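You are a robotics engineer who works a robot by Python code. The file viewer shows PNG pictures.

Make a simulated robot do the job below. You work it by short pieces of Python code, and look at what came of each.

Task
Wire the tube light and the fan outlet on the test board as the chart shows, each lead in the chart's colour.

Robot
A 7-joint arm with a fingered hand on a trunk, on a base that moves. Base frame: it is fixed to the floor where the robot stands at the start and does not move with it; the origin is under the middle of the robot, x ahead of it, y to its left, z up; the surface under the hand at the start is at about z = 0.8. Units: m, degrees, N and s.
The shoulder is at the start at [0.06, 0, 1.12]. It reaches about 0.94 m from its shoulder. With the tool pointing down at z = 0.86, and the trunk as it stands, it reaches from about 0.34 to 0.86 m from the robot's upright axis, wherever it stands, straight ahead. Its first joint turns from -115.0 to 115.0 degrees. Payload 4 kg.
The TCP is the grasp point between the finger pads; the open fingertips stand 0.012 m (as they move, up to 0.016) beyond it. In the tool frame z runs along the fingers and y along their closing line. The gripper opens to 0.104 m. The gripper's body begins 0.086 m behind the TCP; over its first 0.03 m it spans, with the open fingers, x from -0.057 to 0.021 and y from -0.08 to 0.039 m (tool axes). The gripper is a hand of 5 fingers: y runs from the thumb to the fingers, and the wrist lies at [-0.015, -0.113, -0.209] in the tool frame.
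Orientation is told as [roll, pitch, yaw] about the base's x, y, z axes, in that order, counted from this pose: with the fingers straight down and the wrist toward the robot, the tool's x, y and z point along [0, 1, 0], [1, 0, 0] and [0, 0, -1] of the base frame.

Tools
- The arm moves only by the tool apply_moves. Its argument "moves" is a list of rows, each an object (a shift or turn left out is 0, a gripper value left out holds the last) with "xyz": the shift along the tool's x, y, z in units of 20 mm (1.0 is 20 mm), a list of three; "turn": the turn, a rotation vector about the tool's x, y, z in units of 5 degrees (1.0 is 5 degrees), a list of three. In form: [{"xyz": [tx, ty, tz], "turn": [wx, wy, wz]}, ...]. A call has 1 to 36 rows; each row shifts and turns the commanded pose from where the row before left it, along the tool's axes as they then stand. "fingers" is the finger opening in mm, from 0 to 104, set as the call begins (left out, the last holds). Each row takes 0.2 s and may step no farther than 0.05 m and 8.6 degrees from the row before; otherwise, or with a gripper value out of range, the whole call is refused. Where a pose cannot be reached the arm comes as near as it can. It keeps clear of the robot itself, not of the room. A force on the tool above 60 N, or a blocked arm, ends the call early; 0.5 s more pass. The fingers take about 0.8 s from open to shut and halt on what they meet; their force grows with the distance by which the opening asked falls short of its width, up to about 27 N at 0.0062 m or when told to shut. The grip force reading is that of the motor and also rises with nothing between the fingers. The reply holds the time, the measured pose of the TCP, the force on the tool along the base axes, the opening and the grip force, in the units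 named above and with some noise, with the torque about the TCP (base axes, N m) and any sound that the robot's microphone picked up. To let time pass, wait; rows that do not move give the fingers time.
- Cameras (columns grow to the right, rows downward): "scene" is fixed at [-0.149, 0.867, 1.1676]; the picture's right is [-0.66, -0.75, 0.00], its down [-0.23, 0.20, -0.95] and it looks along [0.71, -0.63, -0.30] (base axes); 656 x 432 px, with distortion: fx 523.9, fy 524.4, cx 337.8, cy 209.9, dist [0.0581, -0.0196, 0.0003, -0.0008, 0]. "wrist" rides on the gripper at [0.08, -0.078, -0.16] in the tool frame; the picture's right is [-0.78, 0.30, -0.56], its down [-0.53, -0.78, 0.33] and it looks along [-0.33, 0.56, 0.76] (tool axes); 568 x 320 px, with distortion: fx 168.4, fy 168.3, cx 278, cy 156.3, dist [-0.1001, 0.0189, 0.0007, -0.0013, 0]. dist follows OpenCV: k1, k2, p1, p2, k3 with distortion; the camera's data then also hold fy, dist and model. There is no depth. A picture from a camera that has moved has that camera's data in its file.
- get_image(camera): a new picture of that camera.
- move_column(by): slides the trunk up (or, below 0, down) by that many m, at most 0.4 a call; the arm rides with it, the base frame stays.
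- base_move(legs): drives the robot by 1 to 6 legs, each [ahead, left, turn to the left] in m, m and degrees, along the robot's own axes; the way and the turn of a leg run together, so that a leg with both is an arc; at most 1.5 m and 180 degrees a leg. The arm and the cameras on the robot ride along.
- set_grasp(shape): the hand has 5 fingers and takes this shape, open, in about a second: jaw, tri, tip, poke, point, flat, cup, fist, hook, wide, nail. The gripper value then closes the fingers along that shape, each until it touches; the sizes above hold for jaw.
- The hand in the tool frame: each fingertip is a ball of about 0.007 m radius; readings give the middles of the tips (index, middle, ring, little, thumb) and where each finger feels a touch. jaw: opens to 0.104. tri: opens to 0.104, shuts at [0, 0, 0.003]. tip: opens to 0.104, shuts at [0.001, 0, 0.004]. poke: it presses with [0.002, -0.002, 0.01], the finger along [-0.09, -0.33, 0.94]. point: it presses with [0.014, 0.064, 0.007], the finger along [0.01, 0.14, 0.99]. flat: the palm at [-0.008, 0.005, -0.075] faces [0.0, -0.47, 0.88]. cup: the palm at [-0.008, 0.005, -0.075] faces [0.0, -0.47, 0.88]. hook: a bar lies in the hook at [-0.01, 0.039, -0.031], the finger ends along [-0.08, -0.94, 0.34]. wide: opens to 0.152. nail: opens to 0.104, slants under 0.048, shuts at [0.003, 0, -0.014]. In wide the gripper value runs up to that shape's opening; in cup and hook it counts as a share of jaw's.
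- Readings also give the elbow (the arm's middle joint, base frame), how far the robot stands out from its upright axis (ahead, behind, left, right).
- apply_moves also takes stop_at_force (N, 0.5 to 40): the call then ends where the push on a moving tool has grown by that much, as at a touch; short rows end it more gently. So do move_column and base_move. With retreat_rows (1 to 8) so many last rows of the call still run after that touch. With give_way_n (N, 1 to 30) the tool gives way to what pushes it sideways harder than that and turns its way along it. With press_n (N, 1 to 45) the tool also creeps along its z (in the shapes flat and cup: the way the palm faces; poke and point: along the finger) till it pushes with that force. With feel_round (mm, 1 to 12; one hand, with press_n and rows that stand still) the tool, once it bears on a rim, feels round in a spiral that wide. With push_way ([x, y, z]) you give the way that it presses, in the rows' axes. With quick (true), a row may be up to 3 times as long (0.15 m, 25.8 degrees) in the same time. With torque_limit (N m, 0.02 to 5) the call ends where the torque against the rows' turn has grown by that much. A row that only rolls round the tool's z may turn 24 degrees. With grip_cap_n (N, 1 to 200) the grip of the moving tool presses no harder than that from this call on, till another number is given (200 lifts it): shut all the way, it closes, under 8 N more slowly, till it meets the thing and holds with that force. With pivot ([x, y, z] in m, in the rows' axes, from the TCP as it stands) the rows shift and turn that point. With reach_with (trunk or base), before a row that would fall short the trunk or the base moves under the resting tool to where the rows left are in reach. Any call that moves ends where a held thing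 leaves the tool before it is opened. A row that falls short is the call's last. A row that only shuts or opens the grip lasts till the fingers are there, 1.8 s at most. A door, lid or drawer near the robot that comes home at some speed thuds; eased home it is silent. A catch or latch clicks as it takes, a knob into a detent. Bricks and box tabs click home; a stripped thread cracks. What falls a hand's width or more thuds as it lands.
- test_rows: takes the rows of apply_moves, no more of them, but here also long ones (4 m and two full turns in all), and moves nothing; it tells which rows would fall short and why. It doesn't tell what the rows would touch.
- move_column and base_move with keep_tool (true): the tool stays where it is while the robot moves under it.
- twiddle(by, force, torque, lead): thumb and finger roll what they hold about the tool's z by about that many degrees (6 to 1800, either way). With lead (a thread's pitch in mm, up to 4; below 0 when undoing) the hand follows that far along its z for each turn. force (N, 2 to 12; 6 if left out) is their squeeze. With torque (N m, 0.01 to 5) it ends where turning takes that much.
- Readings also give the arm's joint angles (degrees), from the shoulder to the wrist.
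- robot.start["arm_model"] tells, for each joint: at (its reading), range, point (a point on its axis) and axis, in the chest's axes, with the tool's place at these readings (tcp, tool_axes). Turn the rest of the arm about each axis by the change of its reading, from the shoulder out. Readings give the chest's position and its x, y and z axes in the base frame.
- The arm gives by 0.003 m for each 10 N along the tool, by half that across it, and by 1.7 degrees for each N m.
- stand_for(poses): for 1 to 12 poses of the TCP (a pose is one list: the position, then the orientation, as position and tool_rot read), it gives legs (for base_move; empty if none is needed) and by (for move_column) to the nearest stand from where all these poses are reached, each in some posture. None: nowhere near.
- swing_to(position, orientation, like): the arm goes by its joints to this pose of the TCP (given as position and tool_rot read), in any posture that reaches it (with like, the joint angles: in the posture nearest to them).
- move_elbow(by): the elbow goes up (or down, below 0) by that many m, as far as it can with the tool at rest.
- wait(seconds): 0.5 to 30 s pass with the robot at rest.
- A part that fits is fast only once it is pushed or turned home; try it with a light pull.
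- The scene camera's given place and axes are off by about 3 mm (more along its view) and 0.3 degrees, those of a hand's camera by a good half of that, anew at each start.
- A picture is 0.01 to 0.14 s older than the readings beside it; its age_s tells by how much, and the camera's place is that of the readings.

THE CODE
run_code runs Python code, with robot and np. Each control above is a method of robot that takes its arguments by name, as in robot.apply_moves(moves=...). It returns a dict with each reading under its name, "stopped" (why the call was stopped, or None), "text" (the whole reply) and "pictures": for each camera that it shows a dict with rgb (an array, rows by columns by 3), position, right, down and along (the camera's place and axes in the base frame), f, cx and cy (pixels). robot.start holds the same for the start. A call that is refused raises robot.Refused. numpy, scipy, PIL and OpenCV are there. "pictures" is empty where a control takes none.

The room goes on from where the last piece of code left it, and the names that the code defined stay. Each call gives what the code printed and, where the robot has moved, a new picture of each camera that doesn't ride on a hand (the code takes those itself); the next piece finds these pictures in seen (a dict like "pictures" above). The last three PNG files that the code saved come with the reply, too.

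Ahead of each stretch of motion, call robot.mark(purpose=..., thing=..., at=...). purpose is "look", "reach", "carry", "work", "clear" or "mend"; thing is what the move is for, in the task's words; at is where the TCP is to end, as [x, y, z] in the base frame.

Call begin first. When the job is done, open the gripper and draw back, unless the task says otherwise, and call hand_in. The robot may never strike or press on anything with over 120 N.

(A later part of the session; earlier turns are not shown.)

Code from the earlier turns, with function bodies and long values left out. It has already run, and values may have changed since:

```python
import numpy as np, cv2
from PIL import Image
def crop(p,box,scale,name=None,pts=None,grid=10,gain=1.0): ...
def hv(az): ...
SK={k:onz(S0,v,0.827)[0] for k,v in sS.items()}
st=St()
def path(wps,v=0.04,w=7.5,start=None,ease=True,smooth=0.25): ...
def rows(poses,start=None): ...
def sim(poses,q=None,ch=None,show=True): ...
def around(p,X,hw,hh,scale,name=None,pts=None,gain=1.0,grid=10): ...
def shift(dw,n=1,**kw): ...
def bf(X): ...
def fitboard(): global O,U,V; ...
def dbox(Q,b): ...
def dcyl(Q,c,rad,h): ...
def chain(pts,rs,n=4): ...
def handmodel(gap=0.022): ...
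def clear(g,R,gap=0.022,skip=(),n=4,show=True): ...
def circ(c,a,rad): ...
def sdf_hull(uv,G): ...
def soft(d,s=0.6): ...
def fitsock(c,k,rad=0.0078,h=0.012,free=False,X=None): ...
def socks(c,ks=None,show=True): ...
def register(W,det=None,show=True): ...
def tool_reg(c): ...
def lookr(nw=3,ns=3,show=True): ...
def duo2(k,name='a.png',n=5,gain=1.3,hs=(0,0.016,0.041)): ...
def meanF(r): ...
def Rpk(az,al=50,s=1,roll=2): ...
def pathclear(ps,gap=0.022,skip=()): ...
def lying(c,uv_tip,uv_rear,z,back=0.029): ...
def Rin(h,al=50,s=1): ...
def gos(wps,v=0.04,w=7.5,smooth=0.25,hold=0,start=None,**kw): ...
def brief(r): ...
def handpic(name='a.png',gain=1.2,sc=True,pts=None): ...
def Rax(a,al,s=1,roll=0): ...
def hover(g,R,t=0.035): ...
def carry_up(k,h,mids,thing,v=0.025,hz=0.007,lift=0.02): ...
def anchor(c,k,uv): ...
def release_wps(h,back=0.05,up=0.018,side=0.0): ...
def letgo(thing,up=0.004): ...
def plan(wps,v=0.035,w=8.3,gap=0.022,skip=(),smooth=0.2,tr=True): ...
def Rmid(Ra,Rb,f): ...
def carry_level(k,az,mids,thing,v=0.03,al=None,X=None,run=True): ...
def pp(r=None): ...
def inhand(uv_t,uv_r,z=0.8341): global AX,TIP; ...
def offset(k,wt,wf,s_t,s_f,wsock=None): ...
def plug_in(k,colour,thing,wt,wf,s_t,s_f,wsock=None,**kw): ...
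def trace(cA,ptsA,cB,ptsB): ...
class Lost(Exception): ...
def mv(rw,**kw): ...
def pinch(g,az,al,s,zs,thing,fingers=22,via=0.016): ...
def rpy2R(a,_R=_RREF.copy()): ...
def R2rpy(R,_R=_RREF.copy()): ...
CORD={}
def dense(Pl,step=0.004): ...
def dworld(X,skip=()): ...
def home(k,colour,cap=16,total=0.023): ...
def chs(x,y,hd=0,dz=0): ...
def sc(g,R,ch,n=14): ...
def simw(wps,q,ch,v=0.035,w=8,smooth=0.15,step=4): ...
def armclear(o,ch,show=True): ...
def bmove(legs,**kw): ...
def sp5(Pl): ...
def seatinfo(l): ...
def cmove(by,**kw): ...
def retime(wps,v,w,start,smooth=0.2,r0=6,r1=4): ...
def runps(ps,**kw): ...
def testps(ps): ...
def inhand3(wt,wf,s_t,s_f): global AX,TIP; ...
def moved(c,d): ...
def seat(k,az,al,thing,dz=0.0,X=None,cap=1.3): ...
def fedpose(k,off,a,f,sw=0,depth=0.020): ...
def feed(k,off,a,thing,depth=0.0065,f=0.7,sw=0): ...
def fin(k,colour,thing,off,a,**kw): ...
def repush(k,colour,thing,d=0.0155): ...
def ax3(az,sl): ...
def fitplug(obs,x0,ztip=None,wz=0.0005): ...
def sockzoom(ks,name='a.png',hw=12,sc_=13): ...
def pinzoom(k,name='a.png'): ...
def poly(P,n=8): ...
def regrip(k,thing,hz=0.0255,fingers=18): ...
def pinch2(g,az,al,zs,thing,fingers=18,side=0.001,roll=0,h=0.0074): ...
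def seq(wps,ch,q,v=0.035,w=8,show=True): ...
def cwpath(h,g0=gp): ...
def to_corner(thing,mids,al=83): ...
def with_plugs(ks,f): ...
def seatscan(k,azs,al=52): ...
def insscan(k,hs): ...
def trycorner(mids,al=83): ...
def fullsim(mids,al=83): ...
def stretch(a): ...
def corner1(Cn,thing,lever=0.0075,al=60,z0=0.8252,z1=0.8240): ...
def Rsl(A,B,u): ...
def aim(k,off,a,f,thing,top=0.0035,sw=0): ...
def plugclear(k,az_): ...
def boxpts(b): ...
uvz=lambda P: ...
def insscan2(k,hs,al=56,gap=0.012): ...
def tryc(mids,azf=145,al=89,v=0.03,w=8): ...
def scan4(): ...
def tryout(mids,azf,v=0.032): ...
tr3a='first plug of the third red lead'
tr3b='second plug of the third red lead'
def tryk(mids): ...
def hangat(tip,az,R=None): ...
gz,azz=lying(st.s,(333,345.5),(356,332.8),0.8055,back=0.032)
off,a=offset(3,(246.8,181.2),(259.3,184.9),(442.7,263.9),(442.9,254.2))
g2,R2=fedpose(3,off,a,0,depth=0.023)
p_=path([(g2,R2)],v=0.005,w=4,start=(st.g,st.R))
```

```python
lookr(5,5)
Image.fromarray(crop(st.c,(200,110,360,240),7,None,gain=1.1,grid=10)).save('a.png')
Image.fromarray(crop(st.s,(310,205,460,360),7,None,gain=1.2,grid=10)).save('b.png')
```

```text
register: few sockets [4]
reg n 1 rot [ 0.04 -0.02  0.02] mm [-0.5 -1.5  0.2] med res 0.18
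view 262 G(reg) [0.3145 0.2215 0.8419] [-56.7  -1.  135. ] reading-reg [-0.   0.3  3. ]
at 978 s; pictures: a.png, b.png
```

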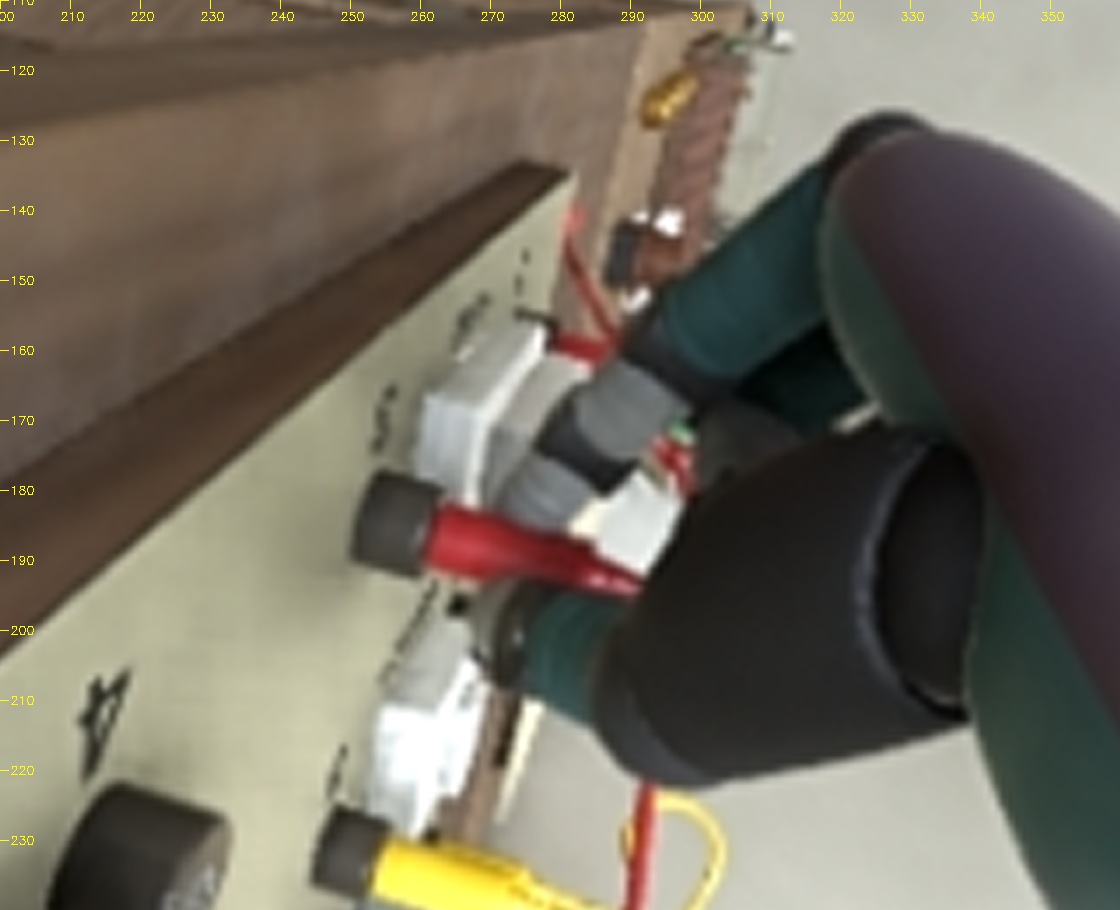

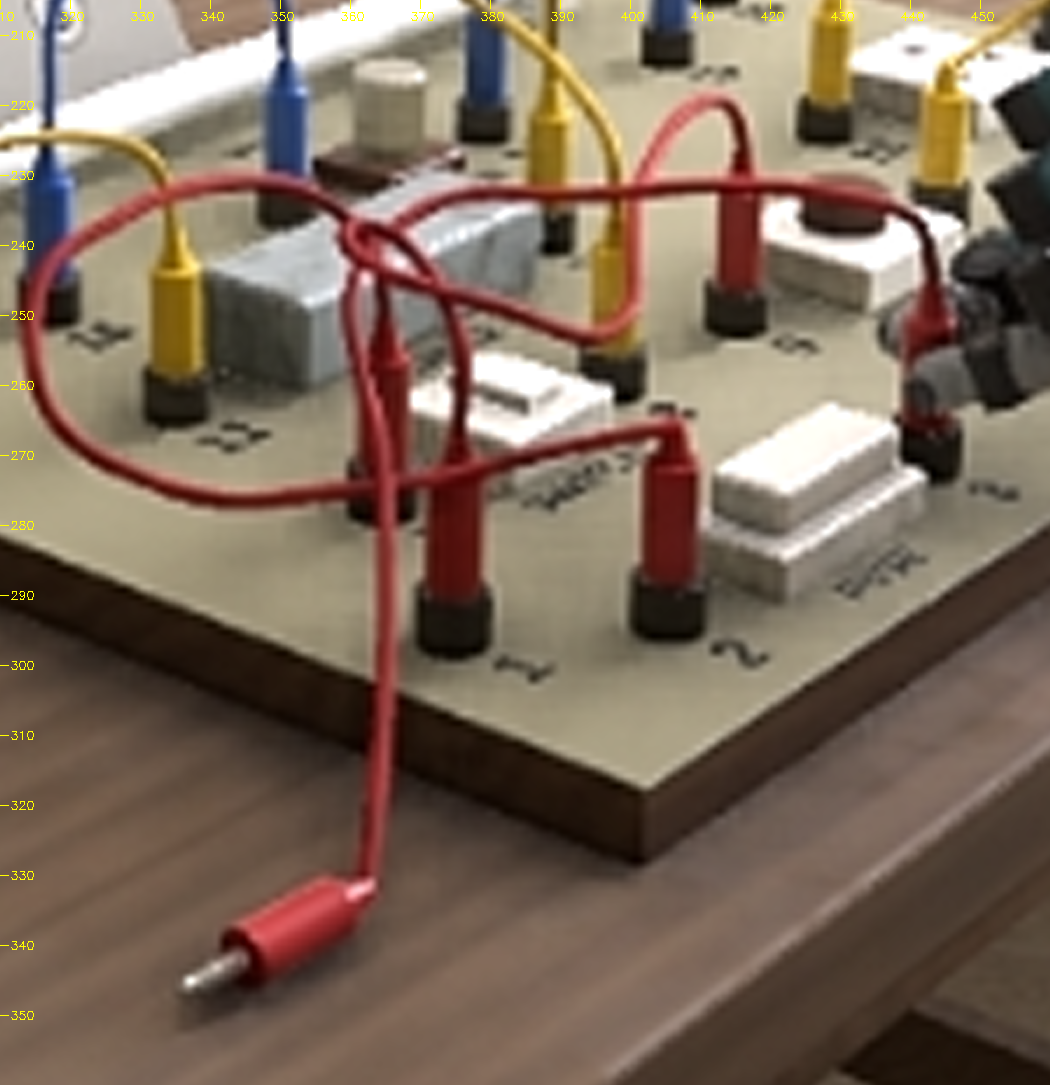

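```python
gz,azz=lying(st.s,(335.7,346),(359,333.5),0.8055,back=0.032)
Rh=Rpk(azz,92,1,0); gh=hover(gz+[0,0,.002],Rh,0.035); print(gh)
g0=st.g+[0,0,0.002]; R0=st.R; Rv=Rpk(150,100,1,-6)
wA=[(g0+hv(225)*0.027+[0,0,0.012],R0),(np.array([0.278,0.195,0.895]),Rmid(R0,Rv,0.35)),(np.array([0.265,0.25,0.945]),Rmid(R0,Rv,0.8)),(np.array([0.258,0.315,0.95]),Rv)]
psA=retime(wA,0.028,7,(g0,R0),smooth=0.1,r0=4,r1=3); o=sim(psA); print(np.round(o[:,5])); pathclear(psA[2:],0.02)
wB=[(np.array([0.245,0.43,0.915]),Rmid(Rv,Rh,0.65)),(gh+[-0.01,0.006,0.02],Rmid(Rv,Rh,0.97)),(gh,Rh)]
psB=retime(wB,0.028,7,psA[-1],smooth=0.1,r0=3,r1=3); o2=sim(psB,q=o[-1,:7]); print(np.round(o2[:,5])); pathclear(psB,0.02)
st.g=g0
if testps(psA+psB):
    robot.mark(purpose='clear',thing=tr3a,at=[float(x) for x in wA[0][0]])
    mv(shift([0,0,0.005],1),fingers=18)
    robot.mark(purpose='reach',thing=tr3b,at=[float(x) for x in gh])
    runps(psA); lookr(6,5)
    Image.fromarray(around(st.c,np.array([0.335,0.34,0.87]),95,70,6,gain=1.1)).save('a.png')
    Image.fromarray(crop(st.s,(310,205,460,360),7,None,gain=1.2,grid=10)).save('b.png')
else: st.g=g0-[0,0,0.002]
```

```text
az 92.5 len 42.5 pinch [0.2822 0.4477 0.8055]
[0.27   0.4622 0.8369]
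sim n 17 end [ 37.  68.  11. 136. -53. -44. -51.   0.] min [  37.   68.   -5.   83. -139.  -69.  -64.    0.] max [ 47.  92.  11. 136. -53. -44. -45.   0.]
[-65. -67. -69. -69. -68. -66. -65. -63. -60. -57. -54. -51. -48. -45. -44. -44. -44.]
path clearance [(16.7, 'tips', 'p3', 0), (21.8, 'tips', 'p3', 1), (26.3, 'tips', 'p3', 2)]
sim n 12 end [ 13. 107.  40. 117.  16. -83. -48.   0.] min [ 13.  69.  11. 117. -50. -84. -58.   0.] max [ 36. 107.  40. 139.  16. -45. -48.   0.]
[-45. -48. -54. -60. -67. -73. -79. -82. -84. -84. -83. -83.]
path clearance [(39.5, 'curl', 'r72', 11), (42.3, 'curl', 'r72', 10), (51.5, 'curl', 'r72', 9)]
would fall short: row 22, 23, 24 (row 22: the arm would meet the robot's body; short by 0.006 m and 2.0 degrees; another posture of the arm reaches the last pose; with reach_with the robot looks for a place from which the rows are in reach)
at 978 s; pictures: scene
```

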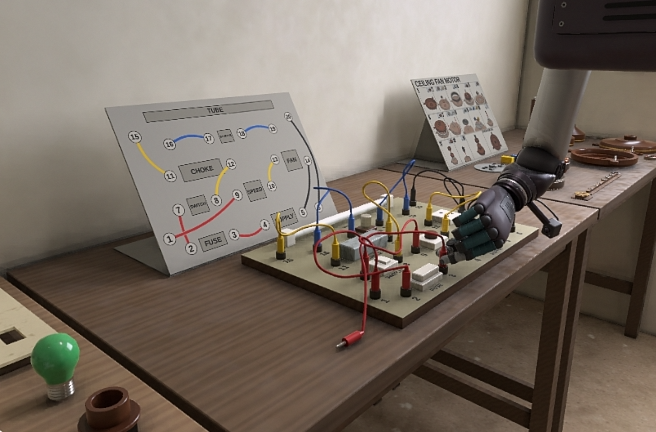

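```python
Rv=Rpk(150,96,1,2)
wA=[(g0+hv(225)*0.027+[0,0,0.012],R0),(np.array([0.28,0.195,0.895]),Rmid(R0,Rv,0.35)),(np.array([0.272,0.25,0.945]),Rmid(R0,Rv,0.8)),(np.array([0.268,0.315,0.95]),Rv)]
psA=retime(wA,0.028,7,(g0,R0),smooth=0.1,r0=4,r1=3); o=sim(psA); print(np.round(o[:,5])); pathclear(psA[2:],0.02)
wB=[(np.array([0.265,0.44,0.925]),Rpk(120,92,1,8)),(gh+[-0.004,0.012,0.02],Rpk(96,92,1,3)),(gh,Rh)]
psB=retime(wB,0.028,7,psA[-1],smooth=0.1,r0=3,r1=3); o2=sim(psB,q=o[-1,:7]); print(np.round(o2[:,5])); pathclear(psB,0.02)
st.g=g0; ok=testps(psA+psB+[(gz+[0,0,0.002],Rh)])
if ok:
    robot.mark(purpose='clear',thing=tr3a,at=[float(x) for x in wA[0][0]])
    mv(shift([0,0,0.005],1),fingers=18)
    robot.mark(purpose='reach',thing=tr3b,at=[float(x) for x in gh])
    runps(psA); lookr(6,5)
    Image.fromarray(around(st.c,np.array([0.335,0.34,0.87]),95,70,6,gain=1.1)).save('a.png')
    Image.fromarray(crop(st.s,(310,205,460,360),7,None,gain=1.2,grid=10)).save('b.png')
else: st.g=g0-[0,0,0.002]
```

```text
sim n 18 end [ 26.  62.  10. 134. -47. -35. -41.   0.] min [  26.   62.   -5.   83. -139.  -69.  -64.    0.] max [ 47.  92.  10. 134. -47. -35. -40.   0.]
[-65. -67. -69. -68. -66. -65. -63. -60. -57. -54. -50. -47. -44. -40. -37. -36. -35. -35.]
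path clearance [(16.3, 'tips', 'p3', 0), (21.0, 'tips', 'p3', 1), (24.5, 'tips', 'p3', 2)]
sim n 12 end [-12.  91.  25. 117.  28. -71. -20.   0.] min [-12.  62.  10. 117. -45. -71. -42.   0.] max [ 25.  91.  26. 135.  29. -36. -20.   0.]
[-36. -38. -41. -44. -46. -48. -53. -58. -64. -68. -71. -71.]
path clearance [(39.5, 'curl', 'r72', 11), (41.1, 'curl', 'r72', 10), (46.5, 'curl', 'r72', 9)]
every row is in reach
t 978.5 G [0.3161 0.2221 0.8456] F [-0.4 -0.2  0.4] grip 0.1 d 33.5  q [50, 92, 8, 84, -142, -63, -58]   
t 982.8 G [0.2686 0.3174 0.9509] F [-0.2 -0.6 -0.3] grip 0.1 d 33.6  q [36, 64, 19, 134, -40, -29, -54]   
register: few sockets [4]
reg n 1 rot [-0.01  0.04 -0.04] mm [ 0.3  0.1 -0. ] med res 0.04
view 263 G(reg) [0.2687 0.3167 0.9488] [-6.1  2.1 60.1] reading-reg [-0.   0.7  2.2]
at 983 s; pictures: scene, a.png, b.png
```

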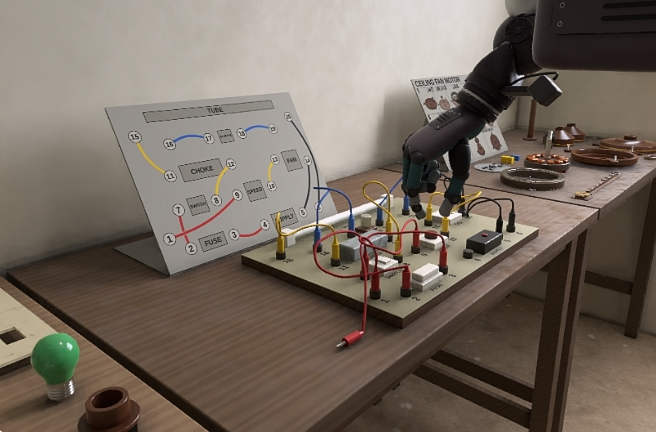

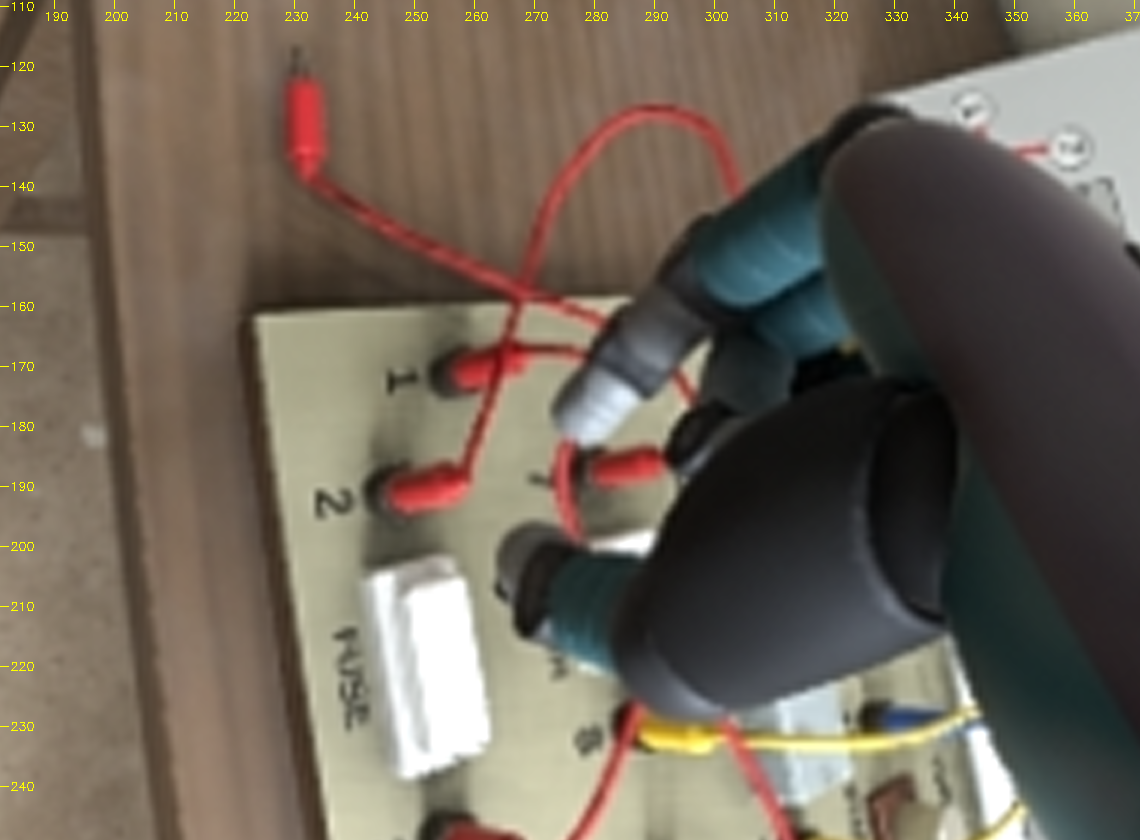

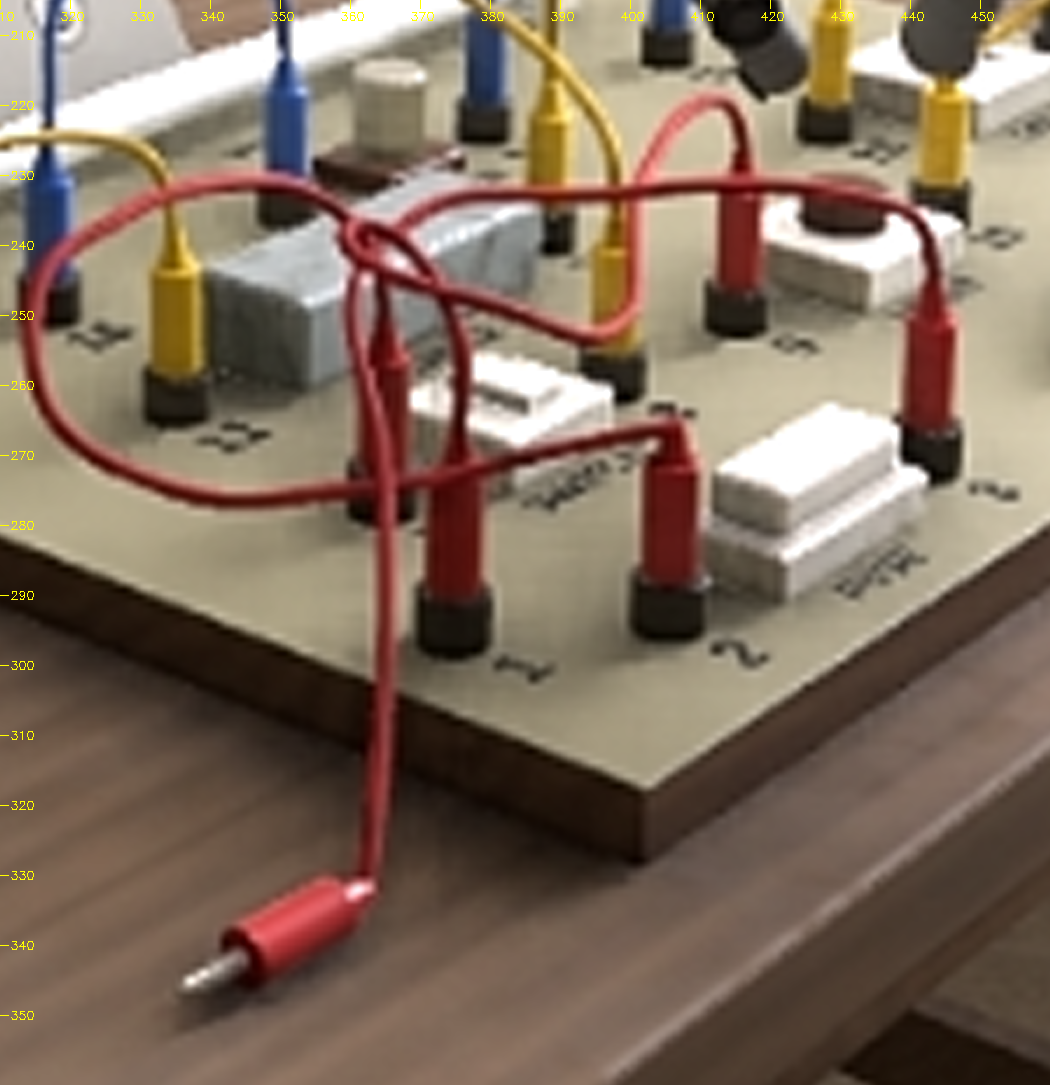

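```python
Z1_=trace(st.c,[(233,139),(242,145),(255,151.5),(268,157.5),(281,162.5),(294,172),(296.5,176)],st.s,[(362.7,331),(364.5,310),(365,290),(365,273),(363,261),(360.5,252),(360,246),(362,241),(366,237),(372,233.3),(380,232.3)])
print(Z1_.round(3)); print(uvz(Z1_[:,:3]))
Z2_=trace(st.c,[(287,228),(283,238),(277,248)],st.s,[(380,232.3),(395,232.3),(410,231.3),(425,232),(437,234),(441.5,238),(443,246)])
print(Z2_.round(3)); print(uvz(Z2_[:,:3]))
print(uvz(CORD['r19'][::8]),CORD['r19'][::8,2].round(3))
Image.fromarray(around(st.c,np.array([0.335,0.29,0.87]),70,75,6,gain=1.1,pts=CORD['r19'][::8])).save('a.png')
c=st.views[259]['c']; Image.fromarray(crop(c,(260,130,340,250),8,None,gain=1.1,grid=10)).save('c.png')
```

```text
[[0.284 0.43  0.805 0.   ]
 [0.297 0.415 0.818 0.   ]
 [0.314 0.397 0.839 0.   ]
 [0.329 0.382 0.859 0.   ]
 [0.347 0.37  0.873 0.   ]
 [0.346 0.347 0.906 0.   ]
 [0.376 0.345 0.882 0.   ]]
[[0.03   0.5268]
 [0.0411 0.5102]
 [0.0551 0.4908]
 [0.0688 0.4736]
 [0.0853 0.4598]
 [0.0812 0.4363]
 [0.1099 0.4305]]
[[0.334 0.258 0.89  0.   ]
 [0.327 0.244 0.887 0.   ]
 [0.318 0.23  0.88  0.   ]]
[[0.0578 0.3503]
 [0.0489 0.3373]
 [0.0386 0.3245]]
[[0.0661 0.4524]
 [0.0671 0.4509]
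 [0.0742 0.4468]
 [0.0841 0.4422]
 [0.0937 0.4502]
 [0.089  0.4583]
 [0.0728 0.4447]
 [0.0634 0.4229]
 [0.0633 0.406 ]
 [0.0709 0.387 ]
 [0.0808 0.3701]
 [0.094  0.3487]
 [0.1013 0.3339]
 [0.1069 0.3104]
 [0.1116 0.2846]] [0.861 0.875 0.886 0.892 0.896 0.897 0.888 0.876 0.871 0.869 0.87  0.875 0.878 0.888 0.889]
at 983 s; pictures: a.png, c.png
```

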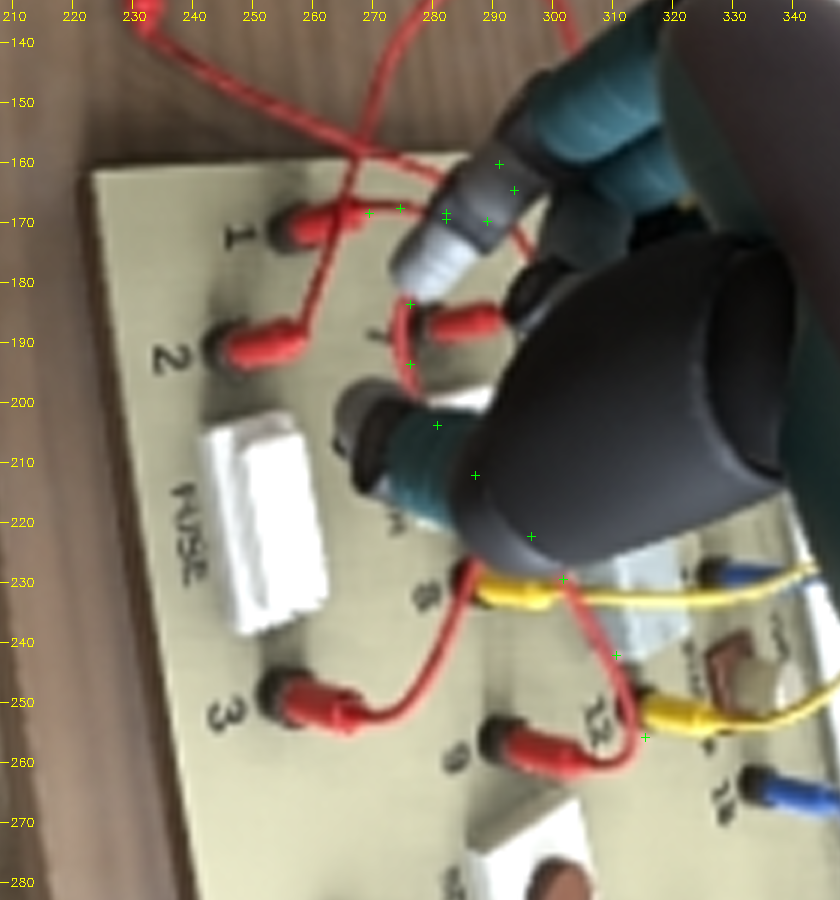

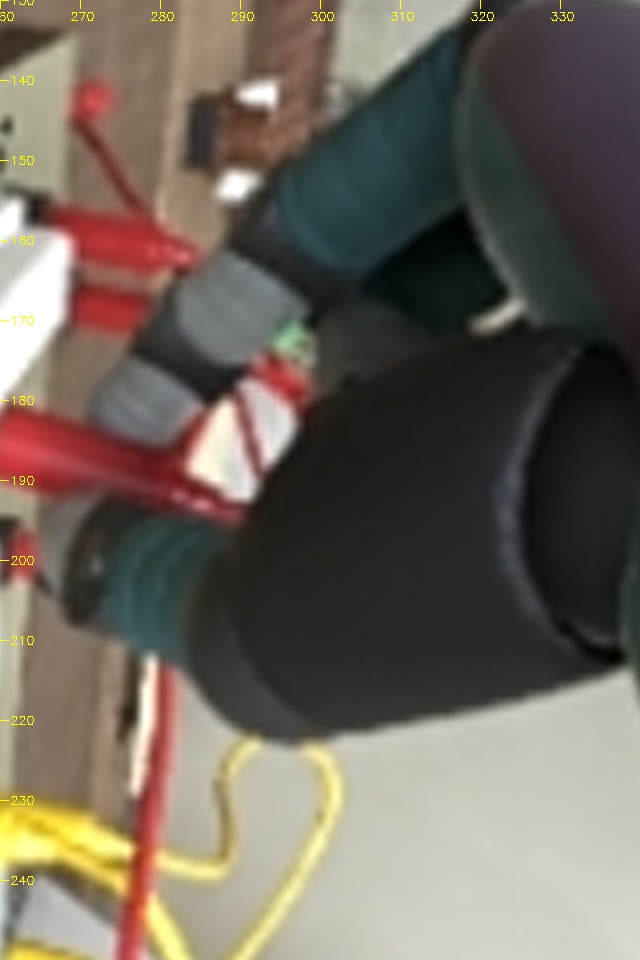

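```python
CORD['r3']=poly(np.vstack([Z1_[:5,:3],[[0.362,0.358,0.878],[0.374,0.343,0.882],[0.368,0.315,0.888],[0.35,0.283,0.89]],Z2_[:,:3],[SK[3]+[0,0,0.035]]]))
for al in (85,89,92,96): print(al,clear(gz+[0,0,0.001],Rpk(azz,al,1,0),0.018,show=False)[:4])
Rh=Rpk(azz,90,1,0); gh=hover(gz+[0,0,.002],Rh,0.035)
wB=[(np.array([0.265,0.44,0.925]),Rpk(120,92,1,8)),(gh+[-0.004,0.012,0.02],Rpk(96,90,1,3)),(gh,Rh)]
psB=retime(wB,0.028,7,(st.g,st.R),smooth=0.1,r0=3,r1=3); o2=sim(psB); pathclear(psB,0.02)
if testps(psB):
    runps(psB); lookr(5,4)
    a=around(st.c,gz,45,32,10,gain=1.3); b=around(st.s,gz,32,32,10,gain=1.2)
    Image.fromarray(np.hstack([a,b])).save('a.png'); print(st.r['elbow'])
```

```text
85 [(3.4, 'curl', 'r3'), (11.8, 'index', 'table'), (13.0, 'tips', 'r3'), (16.1, 'thumb', 'table')]
89 [(7.4, 'curl', 'r3'), (11.7, 'index', 'table'), (13.0, 'tips', 'r3'), (16.2, 'thumb', 'table')]
92 [(10.5, 'curl', 'r3'), (11.6, 'index', 'table'), (13.0, 'tips', 'r3'), (16.2, 'thumb', 'table')]
96 [(11.5, 'index', 'table'), (13.0, 'tips', 'r3'), (14.6, 'curl', 'r3'), (16.1, 'thumb', 'table')]
sim n 12 end [ -2.  95.  30. 118.  22. -75. -28.   0.] min [ -2.  64.  18. 118. -37. -75. -55.   0.] max [ 35.  95.  31. 136.  23. -30. -28.   0.]
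path clearance [(35.4, 'tips', 'r3', 11), (39.3, 'tips', 'r3', 10), (45.6, 'curl', 'r72', 9)]
every row is in reach
t 986.2 G [0.2709 0.4611 0.8397] F [0.7 0.5 0.3] grip 0.1 d 33.6  q [-2, 94, 30, 119, 22, -75, -28]   
register: few sockets []
view 264 G(reg) [0.2715 0.4617 0.8377] [-0.2  0.3  2.6] reading-reg [-0.6 -0.6  2. ]
[0.3498, 0.2898, 1.3011]
at 986 s; pictures: scene, a.png
```

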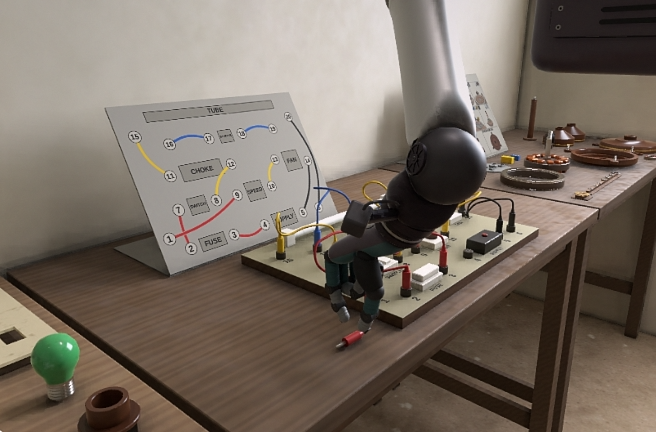

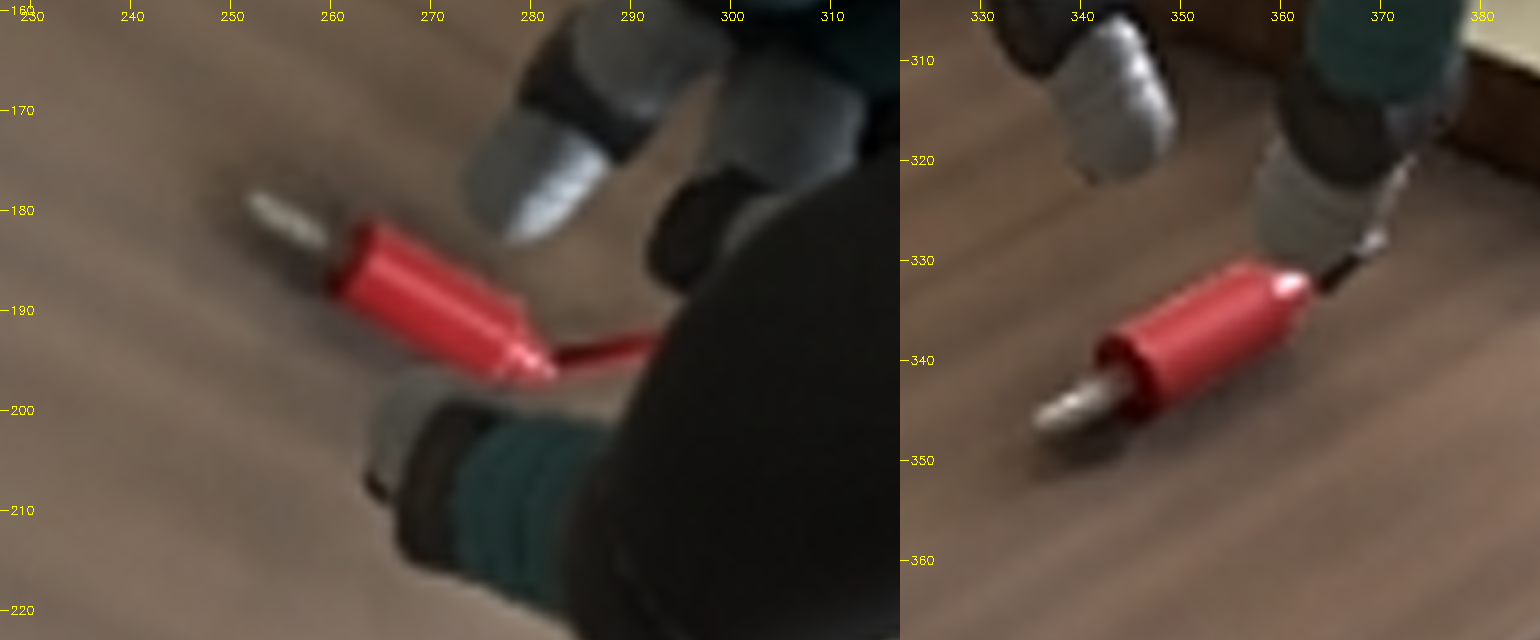

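```python
g,az=lying(st.c,(252,178.6),(277.5,193.2),0.8055,back=0.032)
gp=np.r_[g[:2],0.807]; Rp=Rpk(az,88,1,0); qp=sim(path([(gp,Rp)],v=0.01,start=(st.g,st.R)))[-1,:7]
r3=CORD.pop('r3')
def tryz(mids,azf=178,al=88,v=0.032,w=8,start=None,q=None):
    g_,R_=start or (gp,Rp); Rs=Rpk(azf,al); X=SK[4]
    wps=[(g_+[0,0,0.012],R_),(g_+[0,0,0.03],R_)]+[(np.array(m),Rpk(a,l,1,ro)) for m,a,l,ro in mids]+[(X+[-0.002,0,0.034],Rs),(X+[0,0,0.018],Rs)]
    ps=path(wps,v=v,w=w,start=(g_,R_),smooth=0.12); o=sim(ps,q=qp if q is None else q); print('   ',np.round(o[:,5]),np.abs(np.diff(o[:,:7],axis=0)).max().round(1)); pathclear(ps[1:],0.012,skip=('s4',)); return wps,ps,o
mz=[((0.305,0.455,0.885),95,88,0),((0.355,0.44,0.96),100,88,-3),((0.372,0.385,1.04),110,88,-8),((0.345,0.28,1.04),130,88,-10),((0.295,0.18,0.97),160,88,-8),((0.305,0.138,0.895),176,88,-1)]
wps,ps,o=tryz(mz)
print(robot.test_rows(moves=rows([(gp,Rp)]+ps,start=(st.g,st.R)))['text'].split('\n')[0])
p2=path([(SK[4]+[0,0,0.007],Rpk(178,88)),(SK[4]+[0,0,0.006],Rpk(178,60))],v=0.01,w=7,start=ps[-1],smooth=0); o2=sim(p2,q=o[-1,:7])
for az_ in (172,176,180,184):
    for al in (58,62): print(az_,al,clear(SK[4]+[0,0,0.0058],Rpk(az_,al),0.008,skip=('s4',),show=False)[:5])
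```

```text
az 93.4 len 42.3 pinch [0.2831 0.4483 0.8055]
sim n 5 end [  0.  97.  25. 114.  15. -71. -25.   0.] min [ -2.  95.  25. 114.  15. -74. -28.   0.] max [  0.  97.  29. 118.  21. -71. -25.   0.]
sim n 22 end [ 78. 102.  55.  87. -59.  54. -97.   0.] min [  0.  51.  26.  87. -70. -71. -97.   0.] max [ 95. 102.  63. 136.  21.  55. -25.   0.]
    [-71. -70. -67. -64. -61. -56. -53. -48. -43. -37. -30. -21.  -5.  19.  31.  40.  47.  51.  54.  55.  54.  54.] 24.8
path clearance [(8.3, 'tips', 'supply', 20), (19.9, 'tips', 'supply', 19), (20.9, 'curl', 'r72', 0)]
every row is in reach
sim n 7 end [ 58. 105.  53.  61. -46.  78. -90.   0.] min [ 58. 102.  53.  61. -59.  53. -98.   0.] max [ 78. 105.  55.  87. -46.  78. -90.   0.]
172 58 [(3.9, 'thumb', 'supply'), (4.2, 'curl', 'knob'), (7.4, 'tips', 'supply'), (14.2, 'curl', 'speed'), (16.9, 'curl', 'p9')]
172 62 [(4.6, 'thumb', 'supply'), (7.4, 'tips', 'supply'), (8.4, 'curl', 'knob'), (17.4, 'curl', 'speed'), (19.4, 'curl', 'p9')]
176 58 [(4.0, 'thumb', 'supply'), (5.1, 'curl', 'knob'), (7.3, 'tips', 'supply'), (13.8, 'curl', 'p9'), (14.2, 'curl', 'speed')]
176 62 [(4.7, 'thumb', 'supply'), (7.3, 'tips', 'supply'), (9.2, 'curl', 'knob'), (17.0, 'curl', 'p9'), (17.9, 'curl', 'r19')]
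180 58 [(4.1, 'thumb', 'supply'), (6.2, 'curl', 'knob'), (7.2, 'tips', 'supply'), (11.5, 'curl', 'p9'), (13.4, 'curl', 'r19')]
180 62 [(4.8, 'thumb', 'supply'), (7.2, 'tips', 'supply'), (10.1, 'curl', 'knob'), (13.4, 'curl', 'p9'), (15.7, 'curl', 'r19')]
184 58 [(4.3, 'thumb', 'supply'), (7.2, 'tips', 'supply'), (7.4, 'curl', 'knob'), (8.6, 'curl', 'p9'), (10.9, 'curl', 'r19')]
184 62 [(5.0, 'thumb', 'supply'), (7.2, 'tips', 'supply'), (9.6, 'curl', 'p9'), (11.2, 'curl', 'knob'), (13.0, 'curl', 'r19')]
at 986 s; pictures: scene
```

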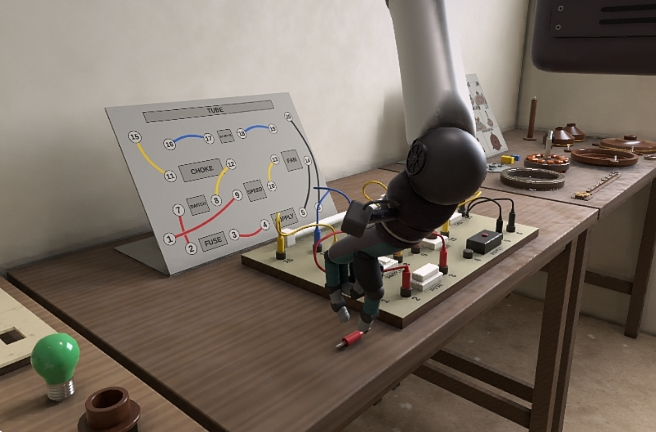

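```python
import itertools, io, contextlib
Pz=[(0.305,0.455,0.885),(0.355,0.44,0.96),(0.372,0.385,1.04),(0.345,0.28,1.04),(0.295,0.18,0.97),(0.305,0.138,0.895)]
res=[]
for azs in ([94,96,100,112,145,172],[94,94,94,100,130,168],[98,108,122,140,165,176]):
  for dl in (0,10,18):
    for ro in (-6,-12,-18):
        sh=[0.2,0.6,1,1,0.9,0.35]
        mz=[(p,a,88+dl*s_,ro*s_) for p,a,s_ in zip(Pz,azs,sh)]
        with contextlib.redirect_stdout(io.StringIO()):
            g_,R_=gp,Rp; Rs=Rpk(179,88); X=SK[4]
            wps=[(g_+[0,0,0.012],R_),(g_+[0,0,0.03],R_)]+[(np.array(m),Rpk(a,l,1,r_)) for m,a,l,r_ in mz]+[(X+[-0.002,0,0.034],Rs),(X+[0,0,0.018],Rs)]
            ps=path(wps,v=0.032,w=8,start=(g_,R_),smooth=0.12); o=sim(ps,q=qp)
        res.append((round(o[:,5].max()),azs[3],dl,ro,len(ps),np.round(o[-1,:7]).astype(int).tolist(),round(np.abs(np.diff(o[:,:7],axis=0)).max()),round(o[:,3].max())))
for x in sorted(res): print(x)
```

```text
(-64, 100, 18, -18, 25, [13, 84, -28, 87, -107, -64, 4], 19, 145)
(-62, 112, 18, -18, 23, [16, 83, -25, 87, -110, -62, 5], 19, 145)
(-59, 100, 10, -18, 25, [19, 82, -21, 87, -114, -59, 6], 18, 145)
(-58, 140, 18, -18, 22, [20, 81, -20, 87, -115, -58, 7], 16, 141)
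(-57, 112, 10, -18, 23, [21, 81, -18, 87, -117, -57, 8], 18, 143)
(-53, 100, 0, -18, 24, [23, 80, -16, 87, -120, -55, 9], 17, 143)
(-51, 100, 18, -12, 25, [21, 81, -19, 87, -117, -57, 7], 19, 145)
(-49, 112, 18, -12, 23, [23, 80, -16, 87, -120, -55, 8], 19, 144)
(-47, 112, 0, -18, 23, [25, 80, -14, 87, -123, -54, 10], 18, 141)
(-47, 140, 10, -18, 22, [24, 80, -15, 87, -121, -55, 9], 17, 139)
(-42, 100, 10, -12, 24, [25, 80, -13, 87, -123, -53, 10], 18, 144)
(-42, 140, 18, -12, 22, [24, 80, -14, 87, -122, -54, 10], 18, 140)
(-38, 112, 10, -12, 23, [26, 79, -12, 87, -125, -52, 11], 20, 143)
(-38, 140, 0, -18, 22, [26, 80, -12, 87, -124, -53, 11], 20, 135)
(-33, 100, 18, -6, 24, [26, 79, -12, 87, -125, -52, 11], 19, 143)
(-32, 100, 0, -12, 24, [27, 79, -10, 87, -127, -51, 12], 21, 142)
(-30, 112, 18, -6, 23, [27, 79, -11, 87, -126, -52, 11], 22, 143)
(-30, 140, 10, -12, 22, [27, 79, -11, 87, -126, -52, 11], 21, 138)
(-27, 112, 0, -12, 22, [28, 79, -9, 87, -128, -51, 13], 27, 140)
(-22, 140, 18, -6, 22, [27, 79, -10, 87, -127, -51, 12], 24, 139)
(-21, 100, 10, -6, 24, [28, 79, -9, 87, -128, -51, 12], 24, 142)
(-14, 112, 10, -6, 23, [29, 79, -9, 87, -129, -50, 13], 37, 141)
(-13, 140, 0, -12, 22, [28, 79, -10, 87, -127, -51, 12], 32, 134)
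(53, 140, 10, -6, 22, [77, 100, 54, 87, -56, 53, -99], 22, 136)
(54, 100, 0, -6, 24, [78, 101, 55, 87, -58, 54, -98], 24, 140)
(54, 140, 0, -6, 22, [77, 100, 54, 87, -56, 53, -99], 16, 132)
(55, 112, 0, -6, 22, [78, 102, 55, 87, -59, 54, -98], 22, 138)
at 986 s; pictures: none, as the robot has not moved
```

```python
def mkz(azs,dl,ro,start,sh=[0.15,0.55,1,1,0.9,0.35],Pz=Pz):
    mz=[(p,a,88+dl*s_,ro*s_) for p,a,s_ in zip(Pz,azs,sh)]; g_,R_=start; Rs=Rpk(179,88); X=SK[4]
    wps=[(g_+[0,0,0.012],R_),(g_+[0,0,0.03],R_)]+[(np.array(m),Rpk(a,l,1,r_)) for m,a,l,r_ in mz]+[(X+[-0.002,0,0.034],Rs),(X+[0,0,0.018],Rs)]
    return wps,path(wps,v=0.032,w=8,start=(g_,R_),smooth=0.12)
AZ1=[98,108,122,140,165,176]; AZ2=[94,96,100,112,145,172]
for azs,dl,ro in ((AZ1,10,-18),(AZ1,18,-12),(AZ1,0,-18),(AZ1,14,-14),(AZ2,10,-12),(AZ2,0,-18)):
    wps,ps=mkz(azs,dl,ro,(gp,Rp)); o=sim(ps,q=qp,show=False)
    print(azs[3],dl,ro,round(o[:,5].max()),robot.test_rows(moves=rows([(gp,Rp)]+ps,start=(st.g,st.R)))['text'].split('\n')[0][:150])
```

```text
140 10 -18 -47 every row is in reach
140 18 -12 -42 every row is in reach
140 0 -18 -36 every row is in reach
140 14 -14 -41 every row is in reach
112 10 -12 -38 every row is in reach
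112 0 -18 -47 every row is in reach
at 986 s; pictures: scene
```

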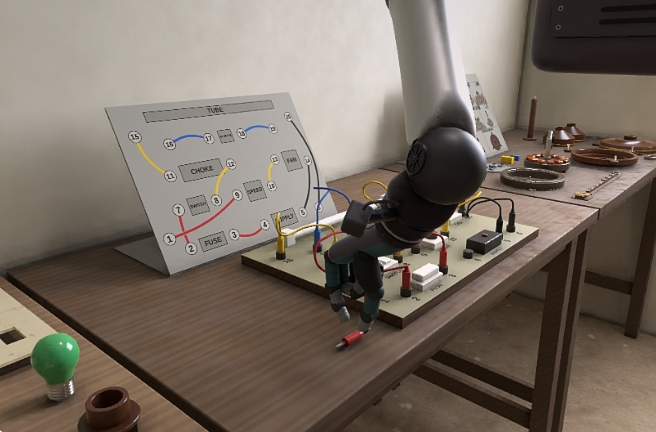

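```python
r=pinch2(g,az,88,0.7993,tr3b,fingers=18,side=0.0005,h=0.0068)
lookr(4,3); handpic(); print(st.r['fingertips'],st.r['touch'])
```

```text
t 987.4 G [0.2838 0.4478 0.8083] F [-0.8 -1.2 -0.3] grip 0.0 d 33.6  q [1, 97, 26, 115, 15, -71, -25]   
t 988.9 G [0.284  0.4478 0.8087] F [-0.  -0.2  0.4] grip 5.6 d 21.1 touch IT q [1, 97, 26, 115, 15, -71, -25]   
988.9 touch dz [np.float64(-1.5), np.float64(-2.3)] d 21.1 gap 0.0074 F 0.39 grip 5.6 Gz 0.8087
pp [ 0.0002 -0.0011  0.0031]
register: few sockets []
view 265 G(reg) [0.2853 0.4479 0.8095] [ 2.  -0.2  3.3] reading-reg [-1.3 -0.1 -0.8]
[[0.0002, 0.0091, 0.0039], [-0.0093, -0.0036, -0.052], [-0.0252, -0.0066, -0.0599], [-0.036, -0.008, -0.0656], [0.0001, -0.012, 0.0023]] [[0.0005, 0.0058, 0.0054], None, None, None, [0.0001, -0.0074, 0.0046]]
at 989 s; pictures: scene, a.png
```

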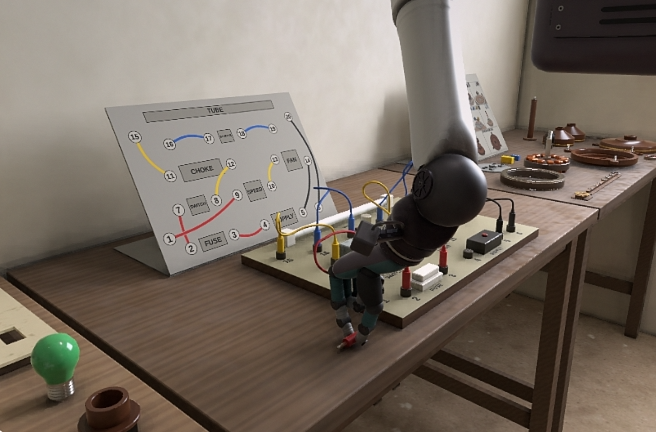

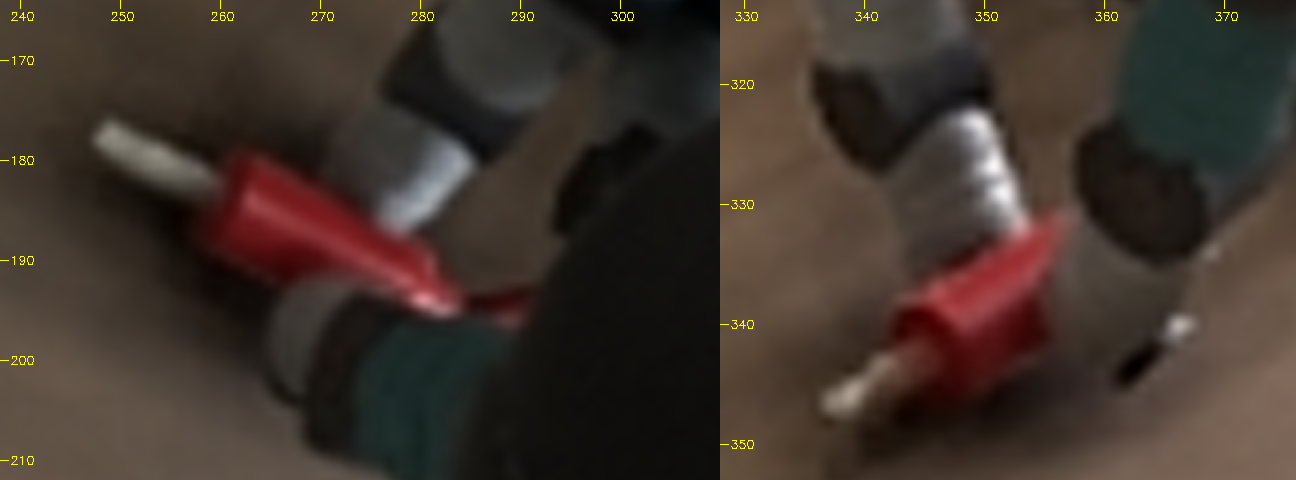

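```python
robot.mark(purpose='mend',thing=tr3b+', pinch it deeper',at=[float(st.g[0]),float(st.g[1]),0.8065])
mv([{'xyz':[0,0,0]}]+shift([0,0,-0.0032],2),fingers=12)
r=mv([{'xyz':[0,0,0]}]*2,fingers=0,grip_cap_n=4); seatinfo(r)
lookr(4,3); handpic(); print(st.r['fingertips'],st.r['touch'])
```

```text
t 990.5 G [0.284  0.4474 0.8071] F [-0.7 -0.7  6.4] grip 0.0 d 25.2 touch T q [1, 97, 26, 115, 15, -71, -25]   
t 991.7 G [0.285  0.4475 0.8084] F [-0.5 -0.6  9. ] grip 3.8 d 22.6 touch IT q [1, 97, 26, 115, 15, -71, -25]   
991.7 touch dz [np.float64(-3.2), np.float64(-4.5)] d 22.6 gap 0.0028 F 9.02 grip 3.8 Gz 0.8084
register: few sockets []
view 266 G(reg) [0.2863 0.4468 0.8078] [ 2.1 -0.2  3.3] reading-reg [-1.3  0.7  0.6]
[[0.0004, 0.0094, 0.0056], [-0.0089, -0.0027, -0.0521], [-0.0249, -0.0074, -0.0596], [-0.0354, -0.0061, -0.0653], [-0.0003, -0.0132, 0.0046]] [[0.0022, 0.0069, 0.0089], None, None, None, [0.0001, -0.0112, 0.0091]]
at 992 s; pictures: scene, a.png
```

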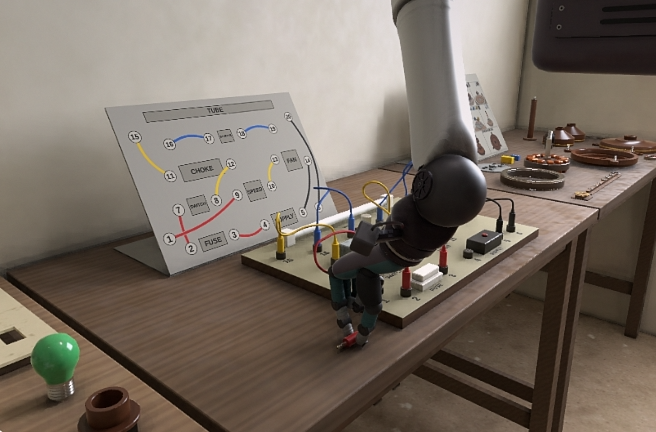

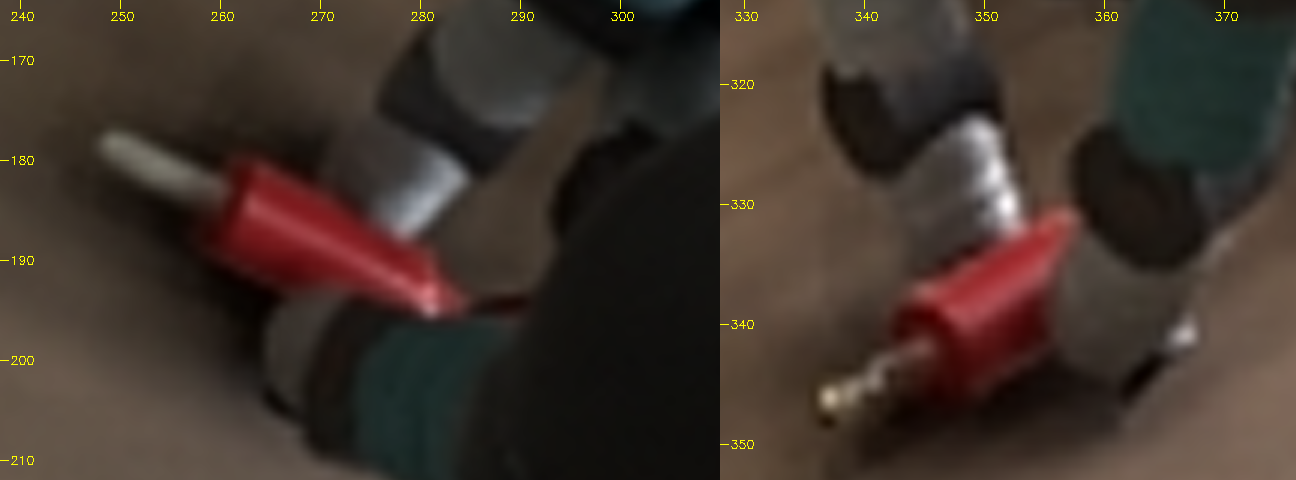

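```python
st.g=st.g-[0,0,0.0022]
wps,ps=mkz(AZ1,14,-15,(st.g,st.R)); o=sim(ps); ok=testps(ps)
if ok:
    robot.mark(purpose='carry',thing=tr3b+' to socket 4',at=[float(SK[4][0]),float(SK[4][1]),0.846])
    r=gos([(st.g+[0,0,0.014],st.R)],v=0.005); seatinfo(r)
    f=np.array(r['fingertips']); t=r.get('touch') or [None]*5; d=f[0,1]-f[4,1]
    dzm=np.mean([(st.R@(np.array(t[i])-f[i]))[2] for i in (0,4)]) if t[0] is not None and t[4] is not None else -1
    if 0.02<d<0.026 and dzm>-0.0019:
        gos(wps[1:],v=0.032,w=8,smooth=0.12); seatinfo(st.r); lookr(4,4); print(pp())
        a=around(st.c,st.g,45,32,10,gain=1.1,pts=np.array([SK[4]])); b=around(st.s,st.g,32,32,10,gain=1.2,pts=np.array([SK[4]]))
        Image.fromarray(np.hstack([a,b])).save('a.png')
        Image.fromarray(crop(st.s,(300,170,510,330),5,None,gain=1.2,grid=10)).save('b.png')
        Image.fromarray(crop(st.c,(170,40,400,260),5,None,gain=1.1,grid=10)).save('c.png')
```

```text
sim n 22 end [  24.   80.  -14.   87. -122.  -54.   10.    0.] min [   1.   50.  -14.   87. -124.  -71.  -39.    0.] max [ 49.  95.  29. 139.  19. -43.  10.   0.]
every row is in reach
t 992.9 G [0.2834 0.4463 0.8195] F [-0.1  0.4  0.4] grip 3.9 d 22.6 touch IT q [1, 96, 26, 116, 15, -72, -26]   
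992.9 touch dz [np.float64(-0.6), np.float64(-1.4)] d 22.6 gap 0.0023 F 0.4 grip 3.9 Gz 0.8195
t 998.0 G [0.3243 0.1373 0.8448] F [-0.6  0.   0.2] grip 4.4 d 20.3 touch IT q [30, 77, -7, 89, -130, -49, 14]   
998.0 touch dz [np.float64(-0.4), np.float64(-1.5)] d 20.3 gap 0.0019 F 0.2 grip 4.4 Gz 0.8448
register: few sockets []
view 267 G(reg) [0.3245 0.1381 0.8436] [ 2.1  1.8 89.1] reading-reg [-0.2 -0.8  1.2]
[ 0.0005 -0.0022  0.0039]
at 998 s; pictures: scene, a.png, b.png, c.png
```

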